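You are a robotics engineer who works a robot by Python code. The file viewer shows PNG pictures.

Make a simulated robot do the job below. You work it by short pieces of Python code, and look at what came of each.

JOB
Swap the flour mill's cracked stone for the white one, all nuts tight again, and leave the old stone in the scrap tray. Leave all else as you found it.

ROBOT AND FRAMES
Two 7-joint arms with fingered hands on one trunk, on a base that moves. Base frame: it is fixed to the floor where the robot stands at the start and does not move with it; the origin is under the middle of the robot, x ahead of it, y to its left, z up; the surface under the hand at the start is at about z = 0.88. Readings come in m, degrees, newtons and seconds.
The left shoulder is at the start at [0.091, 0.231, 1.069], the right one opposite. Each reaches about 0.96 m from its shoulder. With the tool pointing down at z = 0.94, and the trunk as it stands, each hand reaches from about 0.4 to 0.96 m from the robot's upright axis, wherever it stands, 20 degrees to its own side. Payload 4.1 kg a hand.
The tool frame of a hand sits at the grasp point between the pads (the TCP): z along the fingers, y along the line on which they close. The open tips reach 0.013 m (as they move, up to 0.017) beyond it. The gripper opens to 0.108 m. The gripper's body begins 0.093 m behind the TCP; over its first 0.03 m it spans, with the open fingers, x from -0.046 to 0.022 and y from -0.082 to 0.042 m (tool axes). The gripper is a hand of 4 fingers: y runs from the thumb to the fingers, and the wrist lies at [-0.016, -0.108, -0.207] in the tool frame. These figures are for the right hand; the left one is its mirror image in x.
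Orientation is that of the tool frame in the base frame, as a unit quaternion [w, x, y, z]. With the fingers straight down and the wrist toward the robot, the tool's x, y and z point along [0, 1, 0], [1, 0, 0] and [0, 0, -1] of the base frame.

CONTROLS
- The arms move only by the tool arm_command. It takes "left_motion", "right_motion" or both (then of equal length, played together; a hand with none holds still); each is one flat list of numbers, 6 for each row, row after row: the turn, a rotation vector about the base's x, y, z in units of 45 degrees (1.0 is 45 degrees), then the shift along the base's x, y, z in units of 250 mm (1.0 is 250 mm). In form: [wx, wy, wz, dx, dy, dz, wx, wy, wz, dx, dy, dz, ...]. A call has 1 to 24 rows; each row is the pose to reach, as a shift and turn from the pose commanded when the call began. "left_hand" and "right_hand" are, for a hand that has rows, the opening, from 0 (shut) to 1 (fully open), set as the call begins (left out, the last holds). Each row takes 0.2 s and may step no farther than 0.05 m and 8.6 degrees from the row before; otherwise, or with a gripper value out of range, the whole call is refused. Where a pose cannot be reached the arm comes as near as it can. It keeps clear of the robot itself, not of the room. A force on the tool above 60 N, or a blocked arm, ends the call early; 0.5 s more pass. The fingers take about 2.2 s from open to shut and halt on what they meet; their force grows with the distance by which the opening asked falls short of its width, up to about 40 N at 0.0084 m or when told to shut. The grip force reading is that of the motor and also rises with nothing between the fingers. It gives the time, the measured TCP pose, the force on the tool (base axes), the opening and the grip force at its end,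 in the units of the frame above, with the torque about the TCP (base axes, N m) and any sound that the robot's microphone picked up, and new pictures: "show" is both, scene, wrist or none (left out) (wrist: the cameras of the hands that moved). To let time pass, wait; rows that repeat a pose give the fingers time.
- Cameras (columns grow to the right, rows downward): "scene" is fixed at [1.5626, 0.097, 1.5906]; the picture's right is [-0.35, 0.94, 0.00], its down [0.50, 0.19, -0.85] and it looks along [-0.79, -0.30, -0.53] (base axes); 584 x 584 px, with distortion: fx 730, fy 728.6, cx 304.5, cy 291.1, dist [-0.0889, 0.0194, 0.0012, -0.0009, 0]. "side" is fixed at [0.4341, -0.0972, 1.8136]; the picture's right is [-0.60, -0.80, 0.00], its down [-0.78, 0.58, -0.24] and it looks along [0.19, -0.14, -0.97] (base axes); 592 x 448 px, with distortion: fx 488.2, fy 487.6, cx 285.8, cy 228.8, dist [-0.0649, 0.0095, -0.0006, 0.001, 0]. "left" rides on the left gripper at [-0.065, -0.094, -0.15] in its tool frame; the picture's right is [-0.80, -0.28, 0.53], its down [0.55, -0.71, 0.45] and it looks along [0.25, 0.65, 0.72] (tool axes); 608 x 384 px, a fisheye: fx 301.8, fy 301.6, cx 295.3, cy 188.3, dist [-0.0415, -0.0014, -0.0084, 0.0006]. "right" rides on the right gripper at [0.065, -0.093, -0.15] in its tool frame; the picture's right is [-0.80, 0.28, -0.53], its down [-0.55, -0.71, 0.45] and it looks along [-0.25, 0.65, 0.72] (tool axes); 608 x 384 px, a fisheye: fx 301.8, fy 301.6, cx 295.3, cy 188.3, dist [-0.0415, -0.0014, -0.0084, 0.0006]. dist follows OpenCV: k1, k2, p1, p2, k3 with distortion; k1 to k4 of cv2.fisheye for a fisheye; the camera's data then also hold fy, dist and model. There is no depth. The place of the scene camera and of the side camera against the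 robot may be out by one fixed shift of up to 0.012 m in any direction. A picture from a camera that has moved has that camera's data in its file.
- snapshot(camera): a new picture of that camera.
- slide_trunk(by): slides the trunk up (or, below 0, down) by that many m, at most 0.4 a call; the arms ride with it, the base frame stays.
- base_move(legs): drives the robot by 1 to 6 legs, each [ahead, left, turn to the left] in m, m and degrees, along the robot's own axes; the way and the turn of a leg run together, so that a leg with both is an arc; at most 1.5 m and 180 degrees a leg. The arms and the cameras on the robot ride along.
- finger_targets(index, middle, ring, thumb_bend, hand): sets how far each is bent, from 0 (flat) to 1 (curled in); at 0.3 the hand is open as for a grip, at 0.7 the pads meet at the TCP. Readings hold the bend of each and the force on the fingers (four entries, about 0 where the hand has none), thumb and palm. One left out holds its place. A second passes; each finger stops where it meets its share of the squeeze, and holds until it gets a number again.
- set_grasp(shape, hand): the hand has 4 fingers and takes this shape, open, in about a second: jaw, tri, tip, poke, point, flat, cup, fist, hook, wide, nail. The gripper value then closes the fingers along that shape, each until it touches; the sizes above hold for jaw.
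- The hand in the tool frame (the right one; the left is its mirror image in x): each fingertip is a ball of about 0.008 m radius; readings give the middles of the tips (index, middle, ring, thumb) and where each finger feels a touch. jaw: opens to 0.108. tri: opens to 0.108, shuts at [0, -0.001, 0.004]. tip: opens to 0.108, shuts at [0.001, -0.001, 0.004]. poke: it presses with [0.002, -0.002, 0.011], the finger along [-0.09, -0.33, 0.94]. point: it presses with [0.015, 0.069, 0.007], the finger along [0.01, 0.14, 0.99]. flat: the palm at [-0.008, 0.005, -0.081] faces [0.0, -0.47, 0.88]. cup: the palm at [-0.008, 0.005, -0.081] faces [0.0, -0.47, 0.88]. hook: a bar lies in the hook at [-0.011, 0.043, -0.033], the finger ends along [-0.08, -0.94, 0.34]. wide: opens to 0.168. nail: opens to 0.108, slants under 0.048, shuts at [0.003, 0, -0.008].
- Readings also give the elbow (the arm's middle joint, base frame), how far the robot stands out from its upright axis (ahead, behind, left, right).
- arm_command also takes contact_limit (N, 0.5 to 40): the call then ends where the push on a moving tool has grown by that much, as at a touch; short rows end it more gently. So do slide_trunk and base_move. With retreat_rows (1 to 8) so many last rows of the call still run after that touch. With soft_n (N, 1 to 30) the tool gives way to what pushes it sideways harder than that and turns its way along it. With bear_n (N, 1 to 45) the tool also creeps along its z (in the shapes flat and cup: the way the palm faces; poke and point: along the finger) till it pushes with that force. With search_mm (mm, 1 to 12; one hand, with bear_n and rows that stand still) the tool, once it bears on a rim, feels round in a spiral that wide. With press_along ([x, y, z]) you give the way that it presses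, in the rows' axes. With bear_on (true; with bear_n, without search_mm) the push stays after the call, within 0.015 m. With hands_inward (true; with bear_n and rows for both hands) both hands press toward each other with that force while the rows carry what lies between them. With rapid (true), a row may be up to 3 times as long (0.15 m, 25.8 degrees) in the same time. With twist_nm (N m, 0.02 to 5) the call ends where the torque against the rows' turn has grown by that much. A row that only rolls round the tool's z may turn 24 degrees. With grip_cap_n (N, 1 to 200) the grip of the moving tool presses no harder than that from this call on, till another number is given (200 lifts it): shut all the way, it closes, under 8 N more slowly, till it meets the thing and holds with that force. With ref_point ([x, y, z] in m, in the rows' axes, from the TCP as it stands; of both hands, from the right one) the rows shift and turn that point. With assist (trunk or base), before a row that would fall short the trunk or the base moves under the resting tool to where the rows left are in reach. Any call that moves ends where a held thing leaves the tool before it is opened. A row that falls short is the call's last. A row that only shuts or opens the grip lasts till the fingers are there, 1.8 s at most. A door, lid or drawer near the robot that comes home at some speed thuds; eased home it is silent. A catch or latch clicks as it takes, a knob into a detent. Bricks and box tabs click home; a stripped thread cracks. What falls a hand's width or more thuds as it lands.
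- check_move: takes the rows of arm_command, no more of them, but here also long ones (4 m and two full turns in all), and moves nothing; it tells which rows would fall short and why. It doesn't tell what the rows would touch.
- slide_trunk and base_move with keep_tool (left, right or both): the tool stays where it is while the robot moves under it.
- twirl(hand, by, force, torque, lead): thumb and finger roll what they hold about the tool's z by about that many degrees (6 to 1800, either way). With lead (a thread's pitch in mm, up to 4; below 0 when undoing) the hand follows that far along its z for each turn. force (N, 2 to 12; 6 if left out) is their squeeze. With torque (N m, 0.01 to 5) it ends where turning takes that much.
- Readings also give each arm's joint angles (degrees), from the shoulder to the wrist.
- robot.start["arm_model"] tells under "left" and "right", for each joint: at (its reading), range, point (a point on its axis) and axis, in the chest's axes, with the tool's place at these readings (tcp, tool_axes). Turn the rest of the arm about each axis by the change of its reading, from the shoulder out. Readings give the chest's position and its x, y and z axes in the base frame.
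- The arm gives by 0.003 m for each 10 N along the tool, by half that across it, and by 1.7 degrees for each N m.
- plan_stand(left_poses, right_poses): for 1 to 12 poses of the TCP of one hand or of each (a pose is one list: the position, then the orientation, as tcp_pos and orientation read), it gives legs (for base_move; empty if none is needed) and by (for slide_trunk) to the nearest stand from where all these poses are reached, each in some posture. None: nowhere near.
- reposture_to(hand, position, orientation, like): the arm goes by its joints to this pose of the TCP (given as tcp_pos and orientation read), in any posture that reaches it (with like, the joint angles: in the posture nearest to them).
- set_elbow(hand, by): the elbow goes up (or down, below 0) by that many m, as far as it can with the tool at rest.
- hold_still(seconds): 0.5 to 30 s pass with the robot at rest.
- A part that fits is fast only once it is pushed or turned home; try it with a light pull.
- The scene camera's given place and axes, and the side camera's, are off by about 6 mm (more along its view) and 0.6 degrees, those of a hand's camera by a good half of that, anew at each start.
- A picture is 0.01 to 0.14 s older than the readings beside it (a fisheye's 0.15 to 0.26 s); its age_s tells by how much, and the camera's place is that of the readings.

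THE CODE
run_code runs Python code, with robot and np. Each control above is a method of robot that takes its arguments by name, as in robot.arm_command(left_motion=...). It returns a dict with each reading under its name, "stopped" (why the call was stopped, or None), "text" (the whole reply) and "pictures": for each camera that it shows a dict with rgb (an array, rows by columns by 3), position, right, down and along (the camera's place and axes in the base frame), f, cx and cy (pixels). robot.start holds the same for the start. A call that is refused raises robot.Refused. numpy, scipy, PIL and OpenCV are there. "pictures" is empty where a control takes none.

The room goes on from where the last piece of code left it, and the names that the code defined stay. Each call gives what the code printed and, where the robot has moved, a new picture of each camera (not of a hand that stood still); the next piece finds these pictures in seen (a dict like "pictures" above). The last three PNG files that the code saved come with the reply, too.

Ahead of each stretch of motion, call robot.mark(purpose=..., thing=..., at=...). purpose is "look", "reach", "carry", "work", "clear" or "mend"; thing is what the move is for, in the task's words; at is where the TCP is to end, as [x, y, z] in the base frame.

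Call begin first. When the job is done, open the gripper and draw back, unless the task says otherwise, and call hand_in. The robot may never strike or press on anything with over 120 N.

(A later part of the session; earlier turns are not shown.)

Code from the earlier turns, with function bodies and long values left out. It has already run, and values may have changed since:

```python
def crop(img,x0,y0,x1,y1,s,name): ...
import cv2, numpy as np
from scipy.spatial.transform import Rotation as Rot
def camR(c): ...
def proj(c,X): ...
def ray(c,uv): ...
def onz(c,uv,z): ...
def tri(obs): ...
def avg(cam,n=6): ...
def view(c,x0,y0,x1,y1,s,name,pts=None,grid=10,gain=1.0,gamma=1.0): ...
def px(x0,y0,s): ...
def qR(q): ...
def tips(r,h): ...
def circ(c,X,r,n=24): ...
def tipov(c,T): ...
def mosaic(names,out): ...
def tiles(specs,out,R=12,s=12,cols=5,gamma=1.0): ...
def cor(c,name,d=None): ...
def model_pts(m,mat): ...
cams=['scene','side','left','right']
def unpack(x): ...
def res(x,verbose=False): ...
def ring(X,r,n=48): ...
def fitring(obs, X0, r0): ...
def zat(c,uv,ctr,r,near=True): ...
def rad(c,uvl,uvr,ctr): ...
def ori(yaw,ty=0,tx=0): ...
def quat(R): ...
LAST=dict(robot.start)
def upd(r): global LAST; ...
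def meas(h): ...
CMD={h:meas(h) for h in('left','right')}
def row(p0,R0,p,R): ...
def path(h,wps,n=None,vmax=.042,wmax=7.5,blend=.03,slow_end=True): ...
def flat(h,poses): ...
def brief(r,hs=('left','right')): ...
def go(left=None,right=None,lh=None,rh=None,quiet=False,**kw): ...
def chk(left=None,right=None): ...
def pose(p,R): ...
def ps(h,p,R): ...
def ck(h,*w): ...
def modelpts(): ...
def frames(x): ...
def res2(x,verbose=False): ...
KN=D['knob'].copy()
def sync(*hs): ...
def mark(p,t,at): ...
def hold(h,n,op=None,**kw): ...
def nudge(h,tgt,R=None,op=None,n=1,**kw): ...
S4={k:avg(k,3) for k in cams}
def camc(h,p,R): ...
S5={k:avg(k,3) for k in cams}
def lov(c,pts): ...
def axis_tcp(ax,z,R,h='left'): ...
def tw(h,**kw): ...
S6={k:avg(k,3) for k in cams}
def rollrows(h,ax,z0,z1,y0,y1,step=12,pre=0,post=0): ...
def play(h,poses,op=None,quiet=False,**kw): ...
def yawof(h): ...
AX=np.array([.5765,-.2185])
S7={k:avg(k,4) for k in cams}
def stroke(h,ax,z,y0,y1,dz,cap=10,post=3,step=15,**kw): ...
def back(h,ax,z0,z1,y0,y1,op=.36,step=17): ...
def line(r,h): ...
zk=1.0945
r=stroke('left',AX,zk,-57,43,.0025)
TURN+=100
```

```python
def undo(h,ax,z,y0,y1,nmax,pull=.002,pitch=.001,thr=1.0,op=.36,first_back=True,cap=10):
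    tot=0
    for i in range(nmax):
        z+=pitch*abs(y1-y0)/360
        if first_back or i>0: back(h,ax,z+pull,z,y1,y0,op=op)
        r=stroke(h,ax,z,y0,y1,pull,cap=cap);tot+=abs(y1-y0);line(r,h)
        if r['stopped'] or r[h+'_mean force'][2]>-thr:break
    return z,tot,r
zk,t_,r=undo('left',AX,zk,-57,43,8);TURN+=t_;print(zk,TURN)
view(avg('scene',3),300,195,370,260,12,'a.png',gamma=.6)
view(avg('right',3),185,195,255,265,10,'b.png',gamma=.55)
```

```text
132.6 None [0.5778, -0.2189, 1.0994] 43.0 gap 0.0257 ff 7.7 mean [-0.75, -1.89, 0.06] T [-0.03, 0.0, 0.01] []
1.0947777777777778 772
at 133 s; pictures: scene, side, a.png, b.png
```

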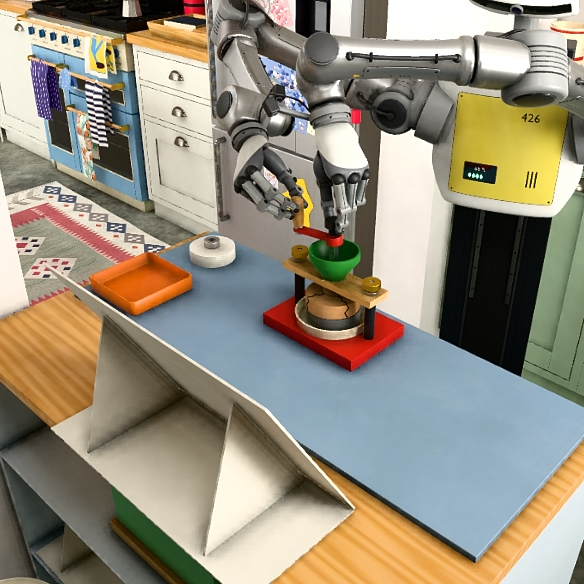

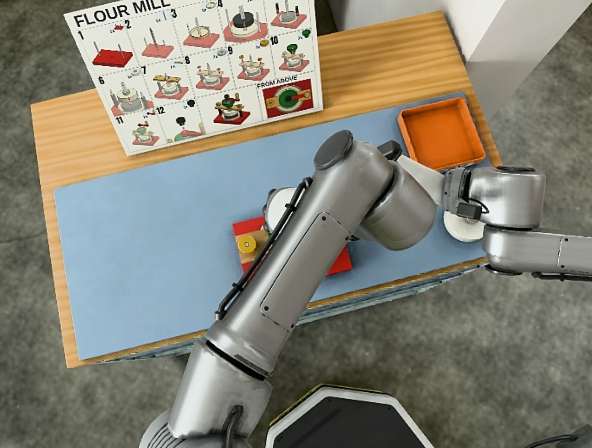

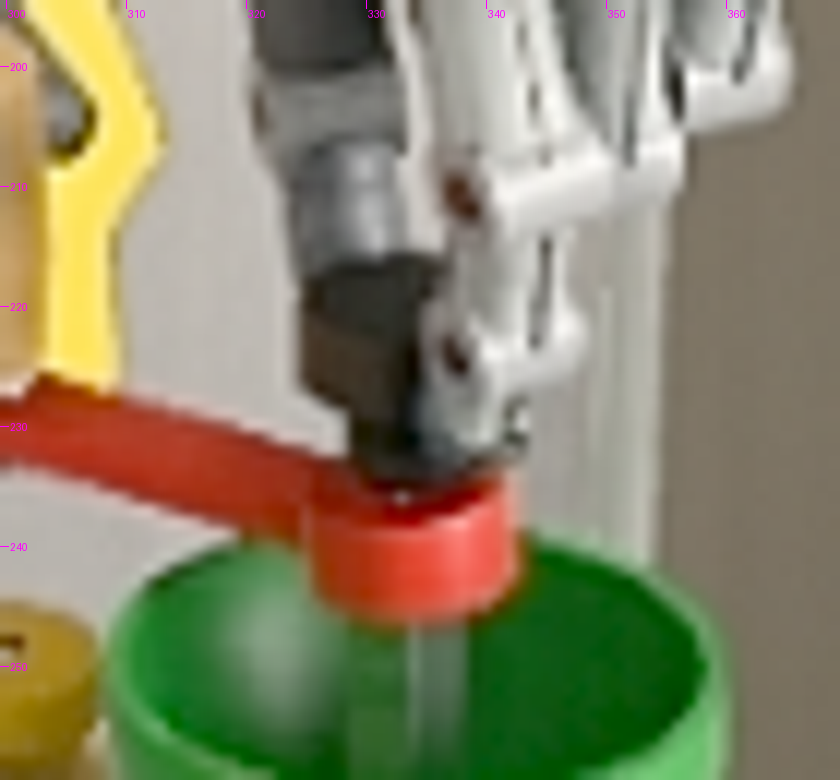

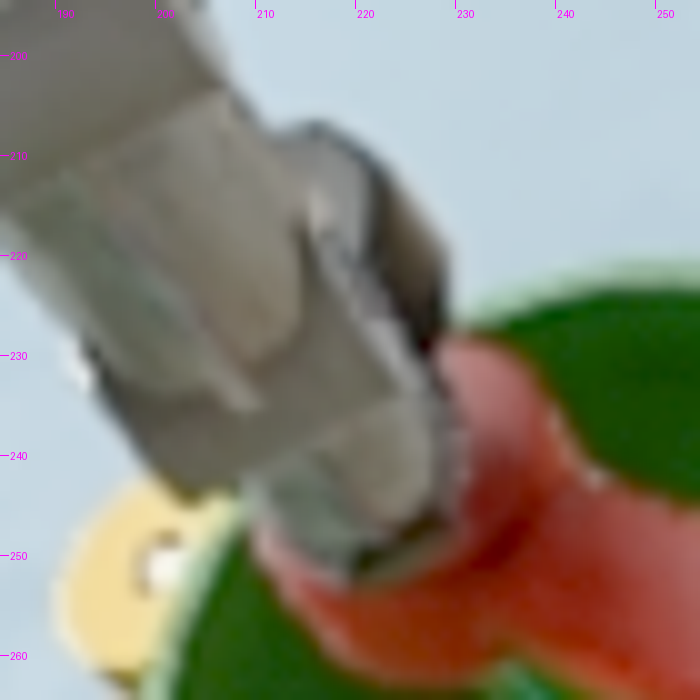

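```python
KOFF=meas('left');print(KOFF[0])
p,R=CMD['left']
mark('carry','top knob nut',p+[0,0,.02])
r=play('left',[(p+[0,0,dz],R) for dz in (.002,.004,.007,.007,.007)],contact_limit=4)
view(avg('scene',3),300,195,370,260,12,'a.png',gamma=.6)
view(avg('right',3),185,195,255,265,10,'b.png',gamma=.55)
```

```text
[ 0.5778 -0.2189  1.0994]
t=133.5 stopped=stopped in row 2 (left hand): the force on the tool changed by as much as was asked; the commanded pose now lies on the row's line, as far along as the tool got
 left: p=[0.578, -0.2193, 1.0994] yaw=43.0 z=[ 0.016 -0.009 -1.   ] F=[-1.3, -2.0, -1.1] T=[-0.02, -0.03, -0.02] gap=0.0249 gf=10.1 ff=[7.5, 0.1, 0.0, 0.1, 9.6, 0.0]
at 134 s; pictures: scene, side, a.png, b.png
```

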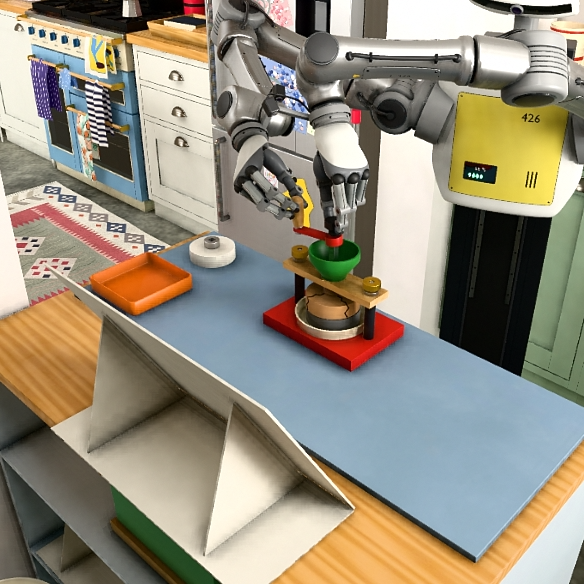

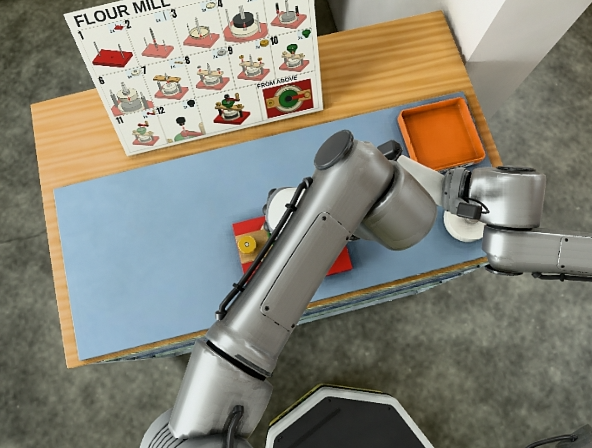

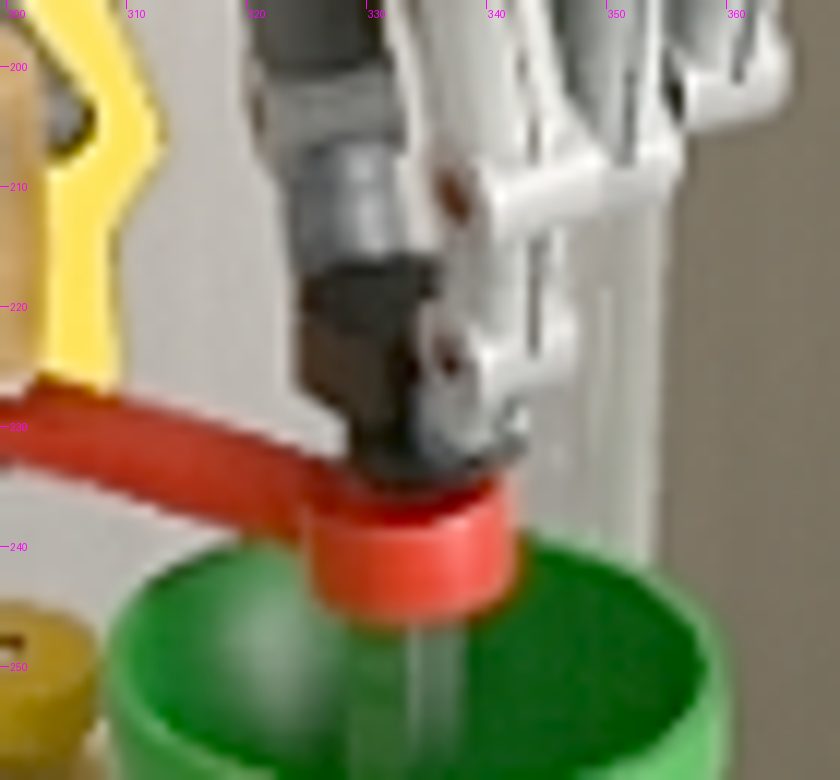

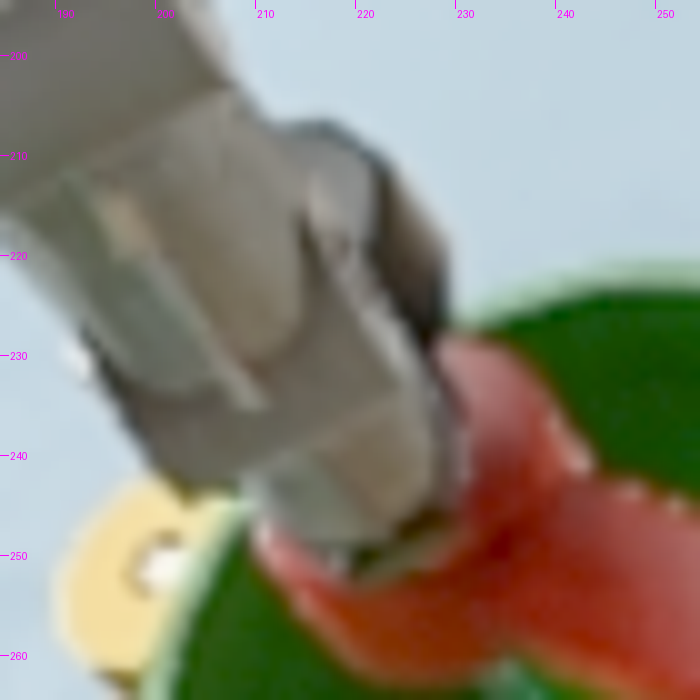

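```python
def blend(h,k=.5):
    p,R=meas(h);p0,R0=CMD[h];CMD[h]=(p0+k*(p-p0),Rot.from_rotvec(k*(R*R0.inv()).as_rotvec())*R0)
def undo(h,ax,z,y0,y1,nmax,pull=.003,pitch=.001,thr=1.0,op=.36,first_back=True,cap=10):
    tot=0
    for i in range(nmax):
        z+=pitch*abs(y1-y0)/360
        if first_back or i>0:
            play(h,rollrows(h,ax,z,z,y1,y0,step=17,pre=1),op=op,quiet=True);z_=meas(h)[0][2];blend(h,.4)
        r=stroke(h,ax,z,y0,y1,pull,cap=cap);tot+=abs(y1-y0);line(r,h)
        if r['stopped'] or r[h+'_mean force'][2]>-thr:break
    return z,tot,r
mark('work','top knob nut',meas('left')[0])
AX=np.array([.5762,-.2192])
zk,t_,r=undo('left',AX,zk,-57,43,8);TURN+=t_;print(zk,TURN)
view(avg('scene',3),300,195,370,260,12,'a.png',gamma=.6)
view(avg('right',3),185,195,255,265,10,'b.png',gamma=.55)
```

```text
138.6 None [0.5779, -0.2197, 1.1027] 43.1 gap 0.0259 ff 7.6 mean [-0.28, -1.41, -4.76] T [-0.04, -0.01, -0.05] []
143.8 None [0.5783, -0.2197, 1.1017] 42.6 gap 0.0235 ff 10.2 mean [0.1, 0.73, -0.05] T [-0.01, -0.03, 0.0] []
1.0953333333333335 972
at 144 s; pictures: scene, side, a.png, b.png
```

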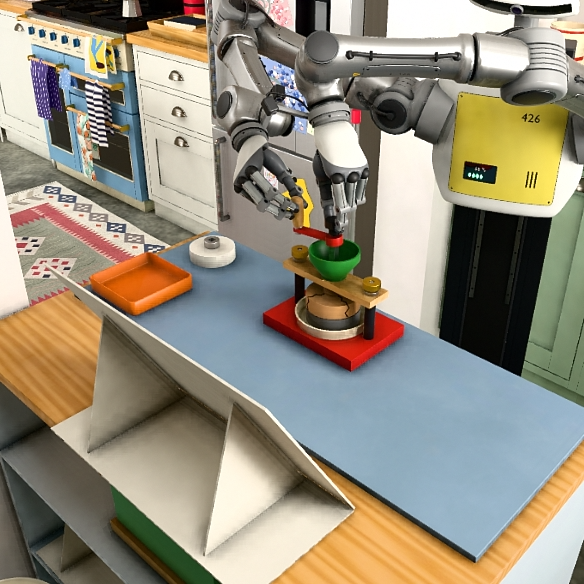

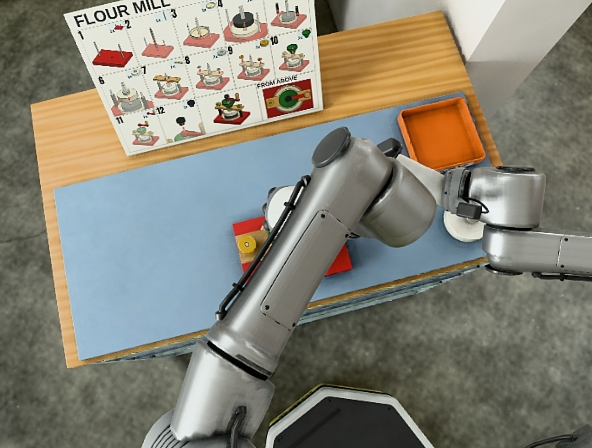

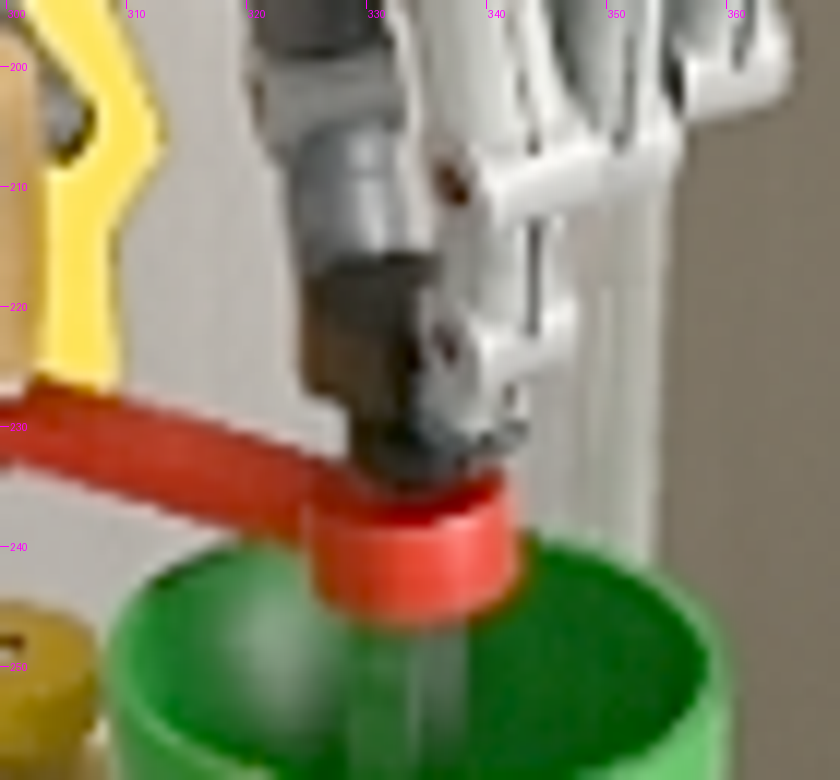

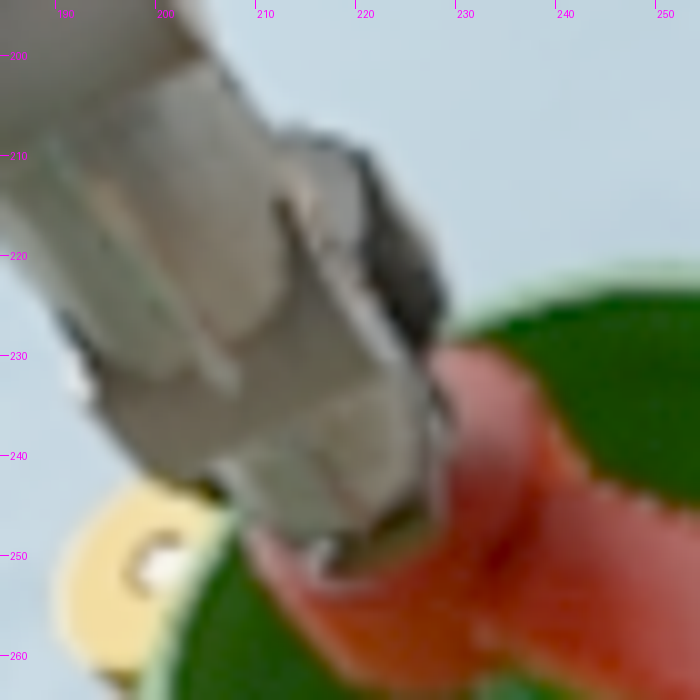

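```python
print(LAST['left_fingertips'],LAST.get('left_touch'))
S8={k:avg(k,3) for k in cams};ST8=dict(LAST)
c=cor(S8['left'],'left')
Kg=np.array([AX[0],AX[1],1.1025])
view(c,250,190,360,320,8,'a.png',np.vstack([proj(c,np.vstack([ring(Kg,.0147,24),Kg])),tipov(c,tips(ST8,'left')[[0,3]])]),gamma=.55)
c=cor(S8['scene'],'scene');view(c,310,200,360,255,16,'b.png',np.vstack([proj(c,np.vstack([ring(Kg,.0147,24),Kg])),tipov(c,tips(ST8,'left')[[0,3]])]),gamma=.55)
```

```text
[[0.0009, 0.0197, 0.004], [0.0089, -0.0035, -0.0632], [0.0269, -0.0038, -0.0708], [0.0016, -0.0223, 0.0032]] [[0.0009, 0.0153, 0.0055], None, None, [0.0014, -0.0156, 0.0036]]
at 144 s; pictures: a.png, b.png
```

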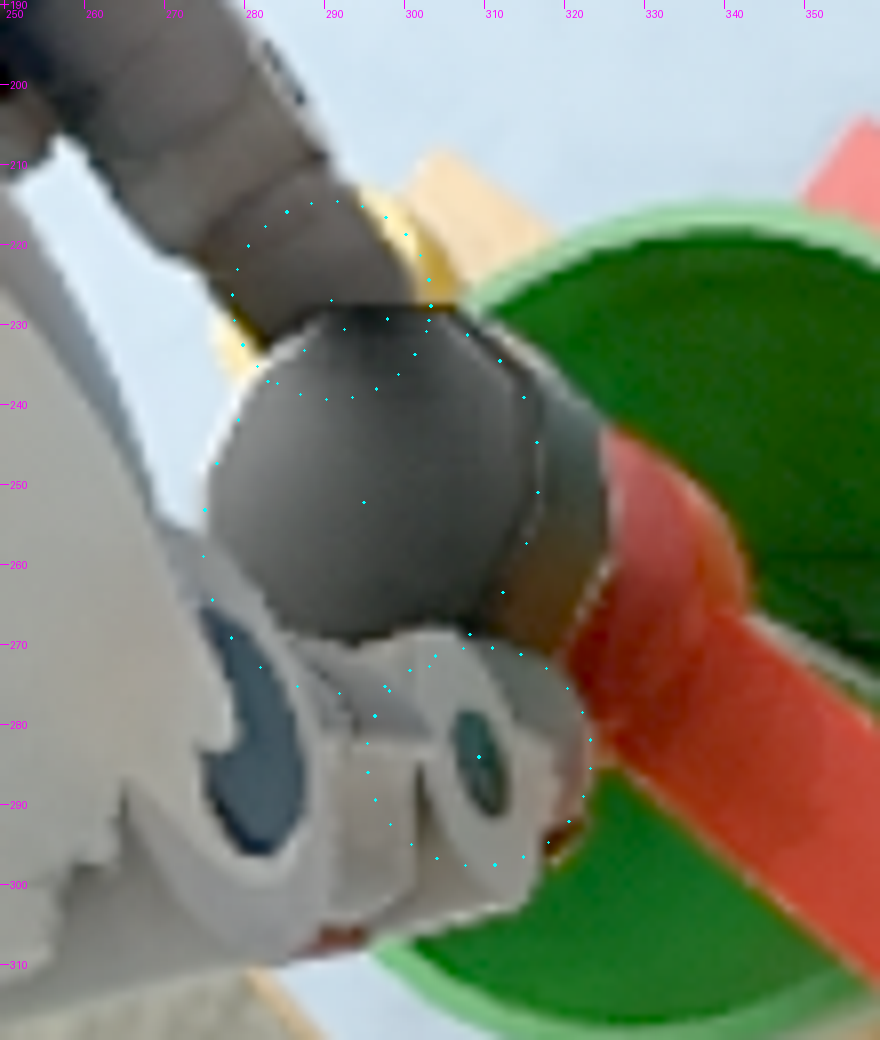

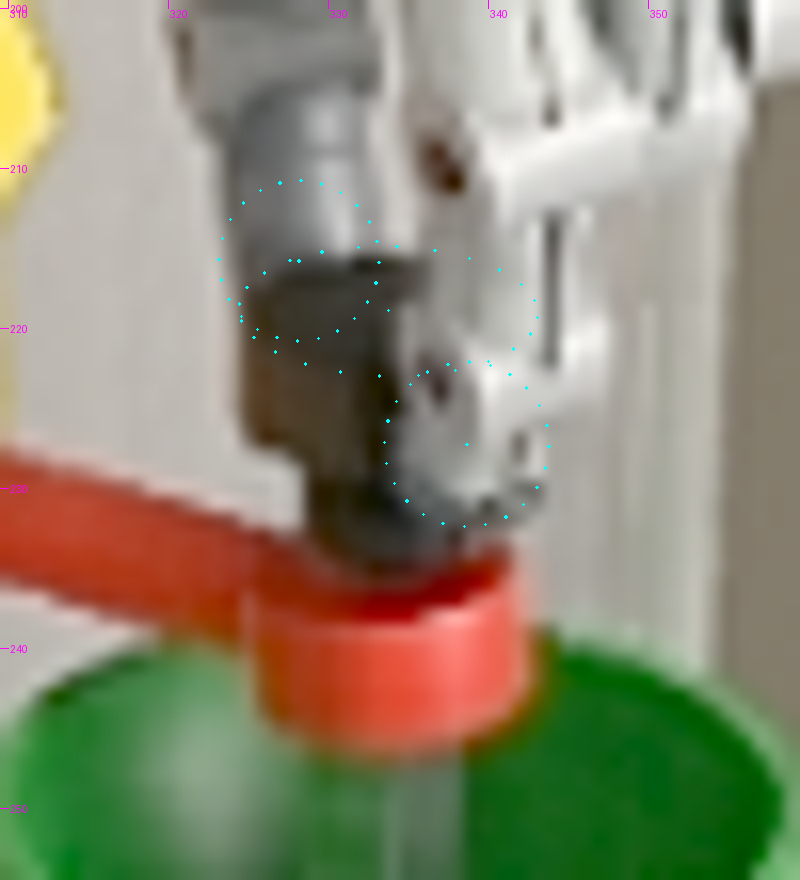

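```python
def play(h,poses,op=None,quiet=False,**kw):
    a={h+'_motion':flat(h,poses)}
    if op is not None:a[h+'_hand']=op
    R0=CMD[h][1];turning=(poses[-1][1]*R0.inv()).magnitude()>np.radians(2)
    r=upd(robot.arm_command(**a,**kw))
    if r['stopped'] or 'bear_n' in kw or 'soft_n' in kw: CMD[h]=(meas(h)[0],meas(h)[1] if (turning and r['stopped']) else poses[-1][1])
    else: CMD[h]=poses[-1]
    if not quiet:
        brief(r,[h])
        if h+'_mean force' in r:print('   mean',r.get('left_mean force'),r.get('right_mean force'))
    return r
KOFF=meas('left');p,R=CMD['left']
mark('carry','top knob nut',p+[0,0,.02])
r=play('left',[(p+[0,0,dz],R) for dz in (.001,.002,.003,.004,.006,.006,.006)],contact_limit=4)
print(LAST['left_fingertips'],LAST.get('left_touch'))
view(avg('scene',3),300,195,370,260,12,'a.png',gamma=.6)
view(avg('right',3),185,195,255,265,10,'b.png',gamma=.55)
```

```text
t=144.8 stopped=stopped in row 3 (left hand): the force on the tool changed by as much as was asked; the commanded pose now lies on the row's line, as far along as the tool got
 left: p=[0.5784, -0.2196, 1.1016] yaw=42.6 z=[-0.003 -0.003 -1.   ] F=[0.8, 0.5, -2.1] T=[0.0, 0.0, -0.05] gap=0.0235 gf=10.2 ff=[10.2, 0.0, 0.0, 0.1, 9.9, 0.1]
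[[0.0009, 0.0197, 0.004], [0.0089, -0.0035, -0.0632], [0.0269, -0.0038, -0.0708], [0.0016, -0.0223, 0.0032]] [[0.0006, 0.0152, 0.0055], None, None, [0.0001, -0.0157, 0.0041]]
at 145 s; pictures: scene, side, a.png, b.png
```

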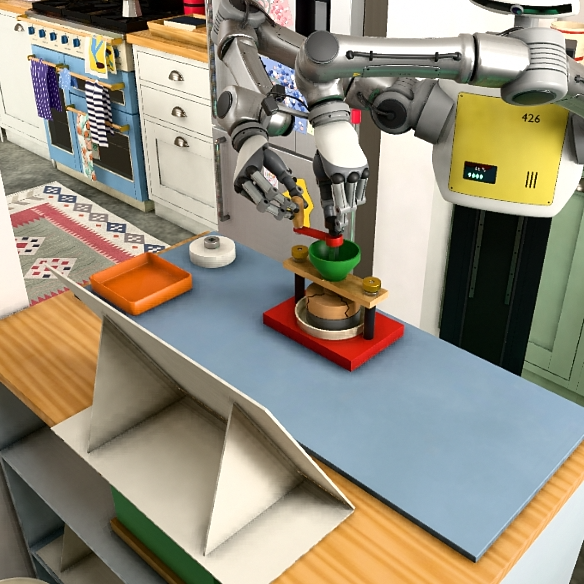

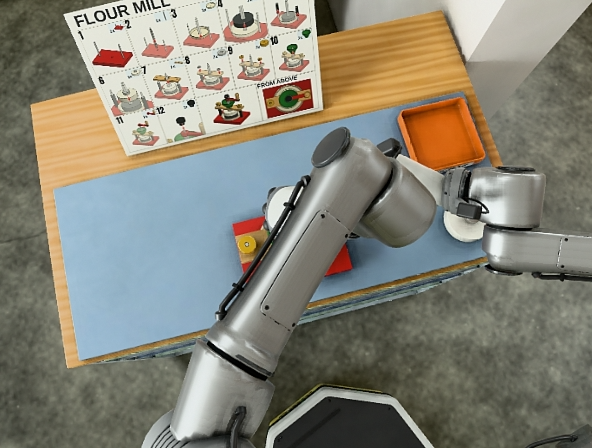

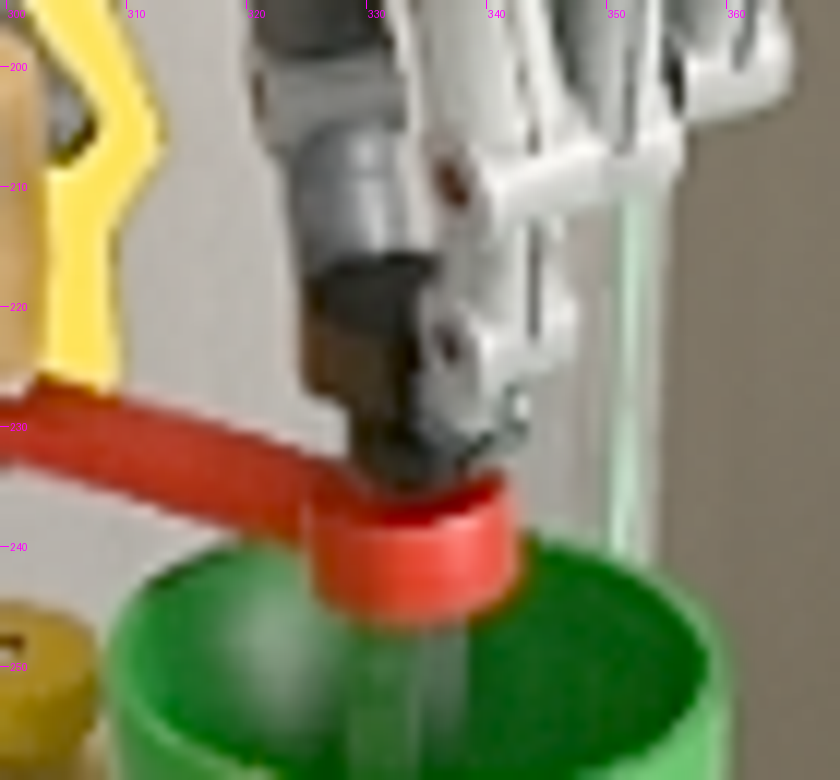

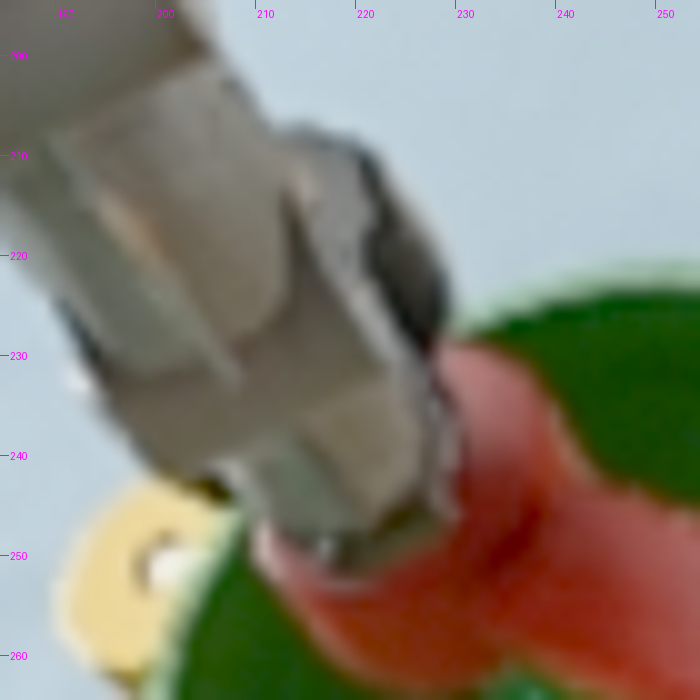

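```python
from scipy.ndimage import map_coordinates
def edgepts(c,X,r,angs,span=3.5,sign=0):
    """strongest edges along the image normals of a level circle"""
    g=c['rgb'].astype(float);out=[]
    for a in angs:
        t=np.radians(a);P=np.array(X)+r*np.array([np.cos(t),np.sin(t),0]);T=np.array([-np.sin(t),np.cos(t),0])
        u,u2,uc=proj(c,[P,P+T*1e-4,X]);tt=(u2-u)/np.linalg.norm(u2-u);n=np.array([tt[1],-tt[0]])
        if n@(u-uc)<0:n=-n
        s=np.arange(-span,span+.01,.1)
        prof=np.stack([map_coordinates(g[...,k],[u[1]+s*n[1],u[0]+s*n[0]],order=1) for k in range(3)],1)
        dg=np.linalg.norm(prof[8:]-prof[:-8],axis=1);i=dg.argmax();lo=max(i-10,0);w=np.clip(dg[lo:i+11]-.5*dg[i],0,None)
        so=(w*s[4:-4][lo:i+11]).sum()/w.sum();out.append((u+so*n,dg[i],so))
    return out
for nm,S in (('S5',S5),('S7',S7),('S8',S8)):
    c=cor(S['right'],'right');print(nm,proj(c,[Kg,Kg+[0,0,.001]]))
    view(c,190,198,250,270,8,f'/tmp/q{nm}.png',gamma=.5)
    view(S['scene'],320,210,350,252,16,f'/tmp/w{nm}.png',gamma=.5)
mosaic([f'/tmp/q{n}.png' for n in('S5','S7','S8')],'a.png');mosaic([f'/tmp/w{n}.png' for n in('S5','S7','S8')],'b.png')
view(S6['left'],345,45,415,115,14,'c.png',grid=0)
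```

```text
S5 [[208.6906 222.4649]
 [208.033  221.6525]]
S7 [[208.4991 222.4614]
 [207.843  221.6497]]
S8 [[206.3218 221.6279]
 [205.6644 220.8172]]
at 145 s; pictures: a.png, b.png, c.png
```

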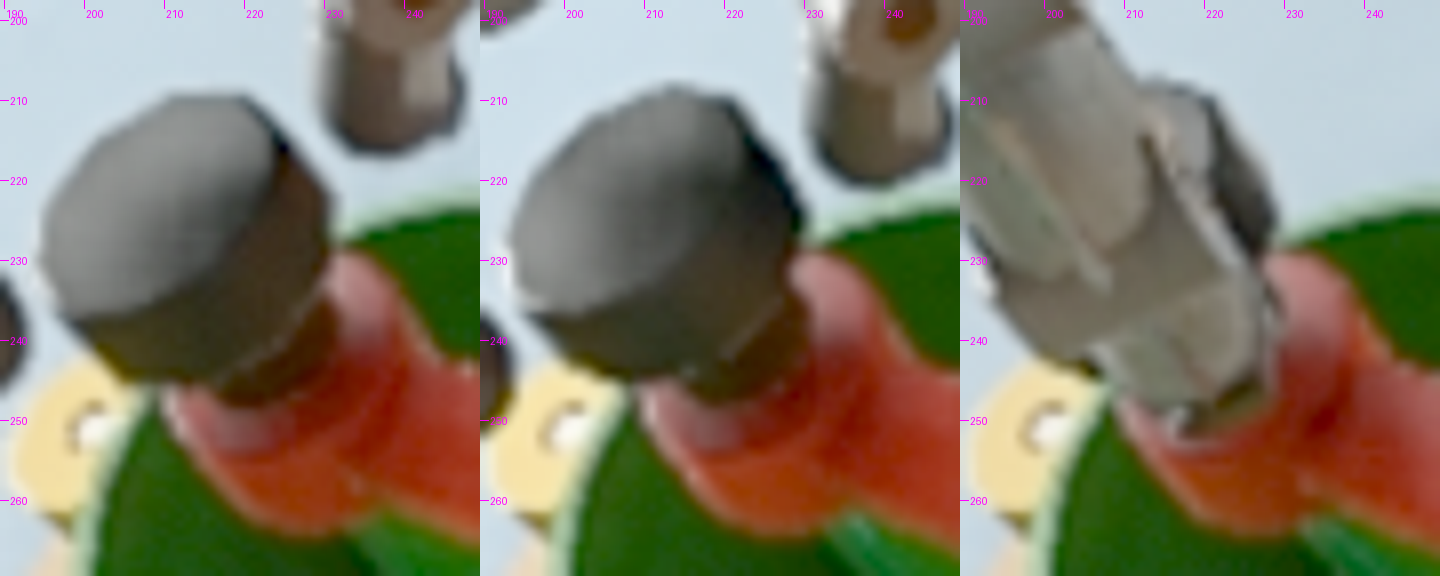

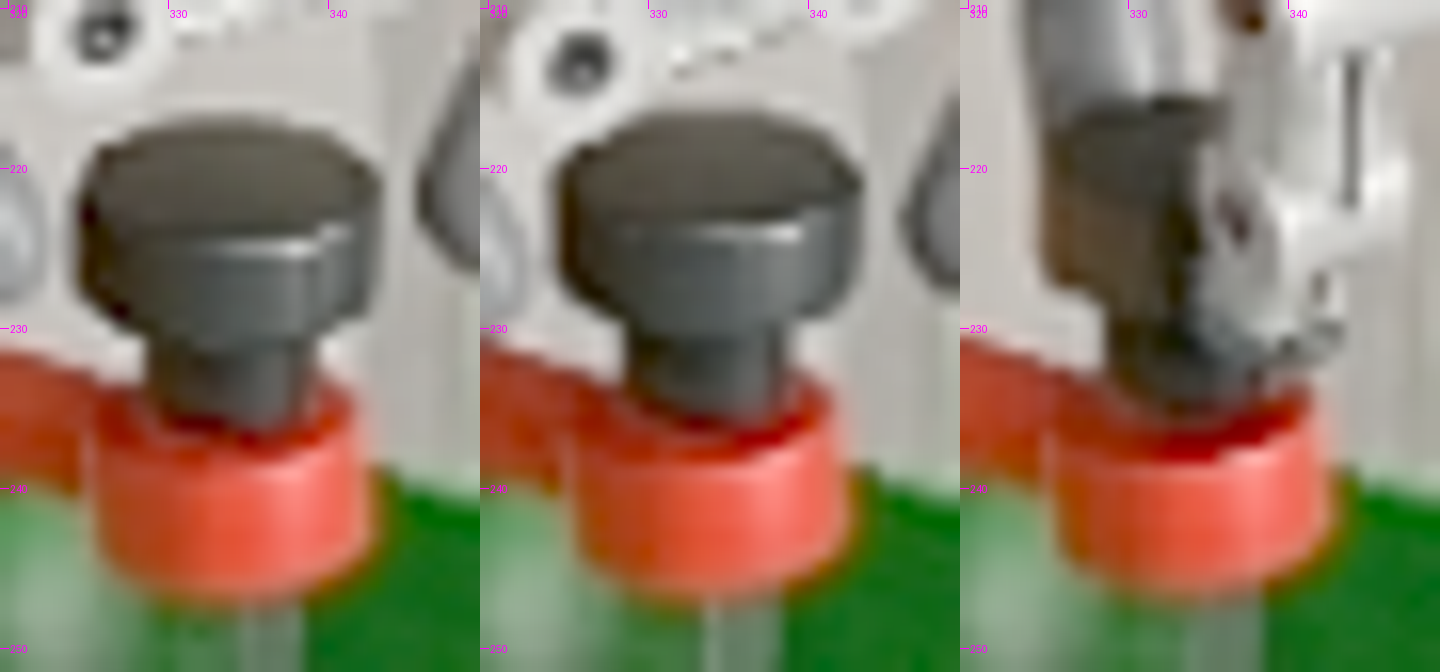

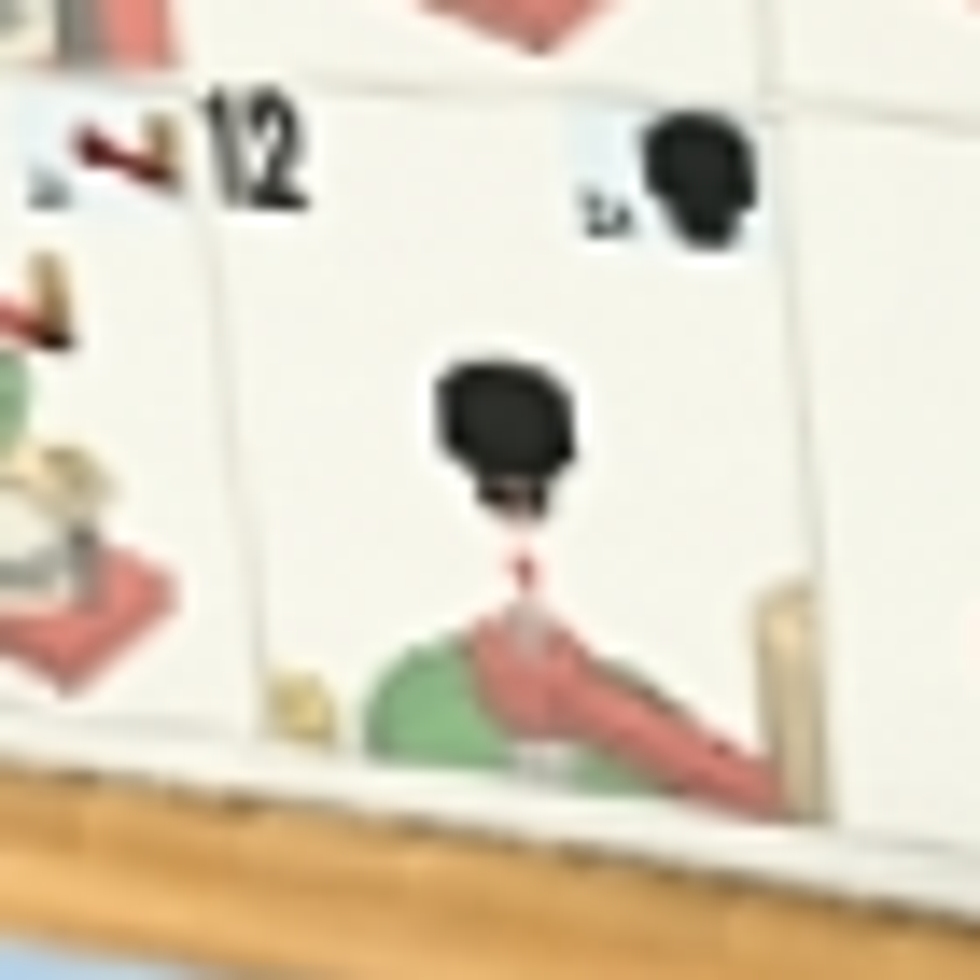

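```python
def undo(h,ax,z,y0,y1,nmax,pull=.0025,pitch=.001,thr=1.0,op=.36,first_back=True,cap=10,show=True):
    tot=0;dz=pitch*abs(y1-y0)/360
    for i in range(nmax):
        if first_back or i>0:
            play(h,rollrows(h,ax,z,z,y1,y0,step=18,pre=1),op=op,quiet=True);blend(h,.25)
        rows=rollrows(h,ax,z,z+dz,y0,y1,step=16,pre=1,post=1);p,R=rows[-1]
        rows+=[(p+[0,0,pull],R)]*4
        r=play(h,rows,op=0.0,grip_cap_n=cap,quiet=True);z+=dz;tot+=abs(y1-y0)
        if show:line(r,h)
        if r['stopped'] or r[h+'_mean force'][2]>-thr:break
    return z,tot,r
mark('work','top knob nut',meas('left')[0])
zk=1.0950
play('left',rollrows('left',AX,zk,zk,43,-60,step=18,pre=1),op=.36,quiet=True)
zk,t_,r=undo('left',AX,zk,-60,50,7,first_back=False);TURN+=t_;print(zk,TURN)
S9={k:avg(k,3) for k in cams};ST9=dict(LAST)
view(S9['scene'],300,195,370,260,12,'a.png',gamma=.6)
view(S9['right'],185,195,255,265,10,'b.png',gamma=.55)
```

```text
151.1 None [0.575, -0.2203, 1.0991] 50.4 gap 0.0241 ff 10.5 mean [3.27, -0.66, -3.04] T [0.03, -0.08, 0.02] []
157.5 None [0.5778, -0.221, 1.1014] 50.0 gap 0.0263 ff 9.6 mean [0.2, 0.15, -0.08] T [-0.03, -0.04, -0.03] []
1.095611111111111 1192
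at 158 s; pictures: scene, left, side, a.png, b.png
```

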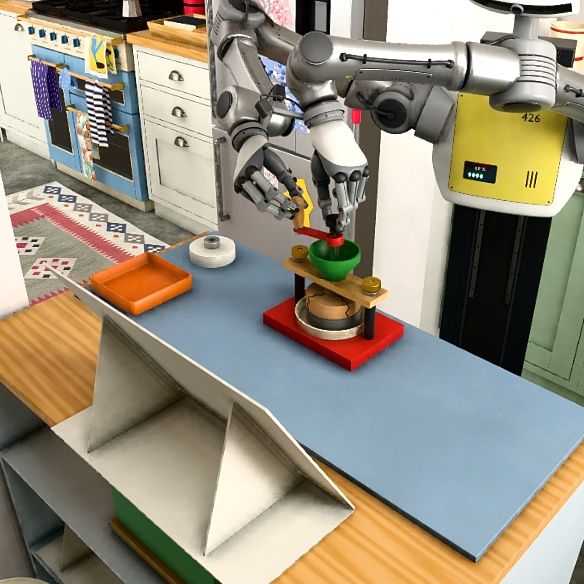

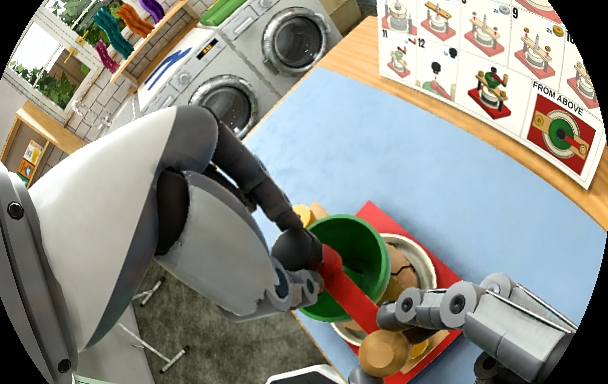

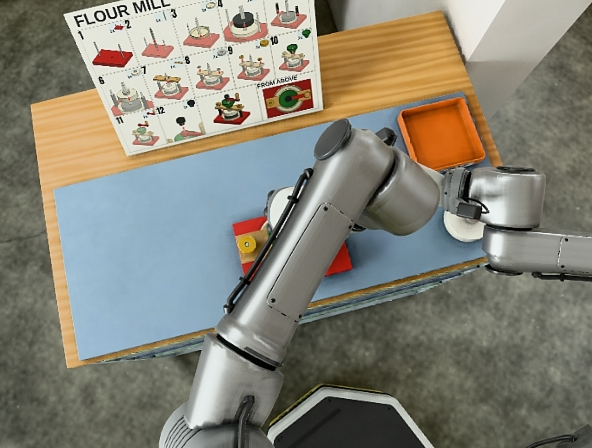

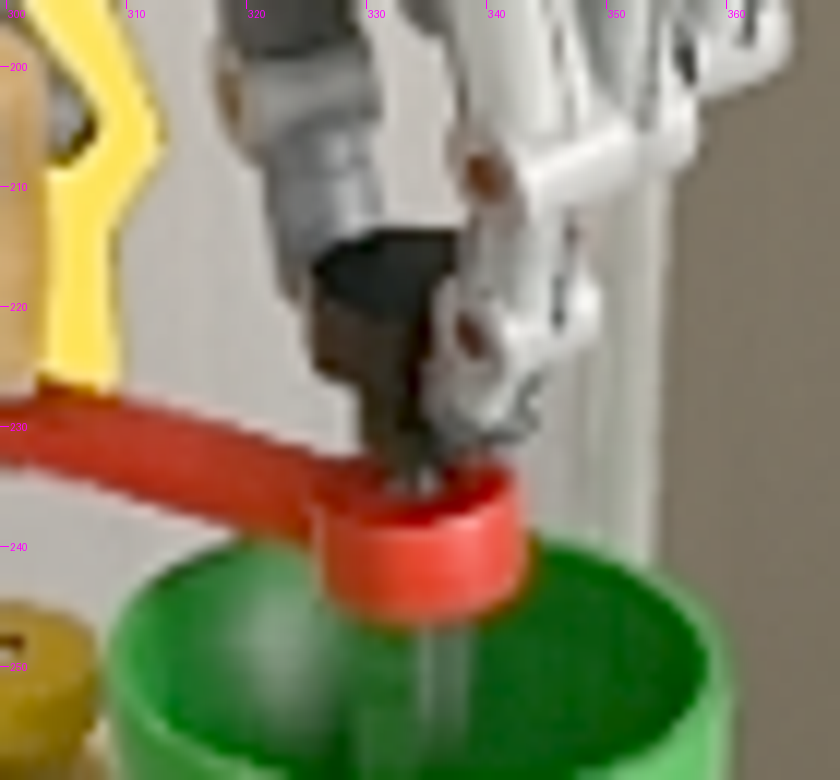

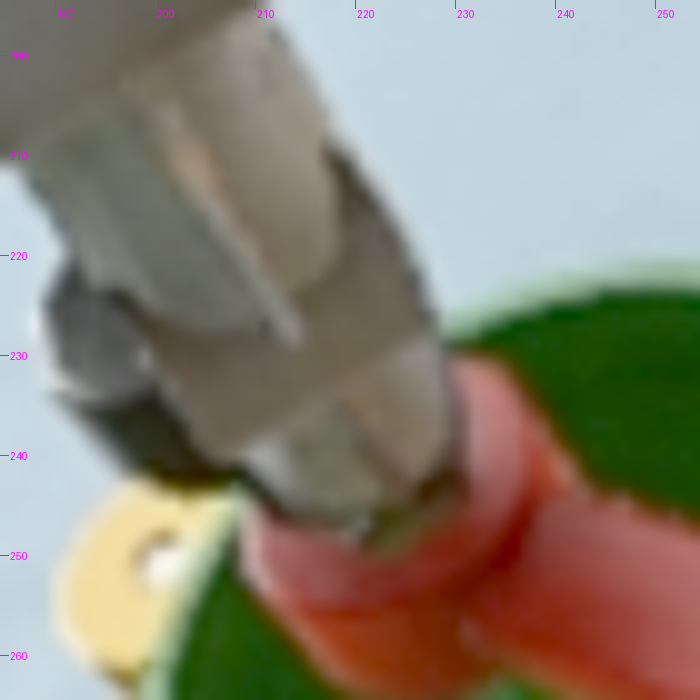

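```python
KOFF=(CMD['left'],meas('left'));p,R=CMD['left']
mark('carry','top knob nut',p+[0,0,.02])
r=play('left',[(p+[0,0,dz],R) for dz in (.002,.005,.009,.014,.02)],contact_limit=4)
print(LAST['left_fingertips'],LAST.get('left_touch'))
S10={k:avg(k,3) for k in cams};ST10=dict(LAST)
view(S10['scene'],300,185,370,260,12,'a.png',gamma=.6)
view(S10['right'],165,185,255,275,10,'b.png',gamma=.55)
```

```text
t=159.0 stopped=None
 left: p=[0.5771, -0.2205, 1.1222] yaw=50.0 z=[-0.001 -0.002 -1.   ] F=[-0.3, -0.1, -0.3] T=[-0.03, -0.01, 0.01] gap=0.0259 gf=10.1 ff=[9.3, 0.0, 0.1, 0.1, 9.3, 0.0]
[[-0.0011, 0.0199, 0.0039], [0.0088, -0.0016, -0.0627], [0.0273, -0.0041, -0.0707], [0.0008, -0.0221, 0.003]] [[-0.0002, 0.0152, 0.0046], None, None, [0.0026, -0.0161, 0.0026]]
at 159 s; pictures: scene, left, side, a.png, b.png
```

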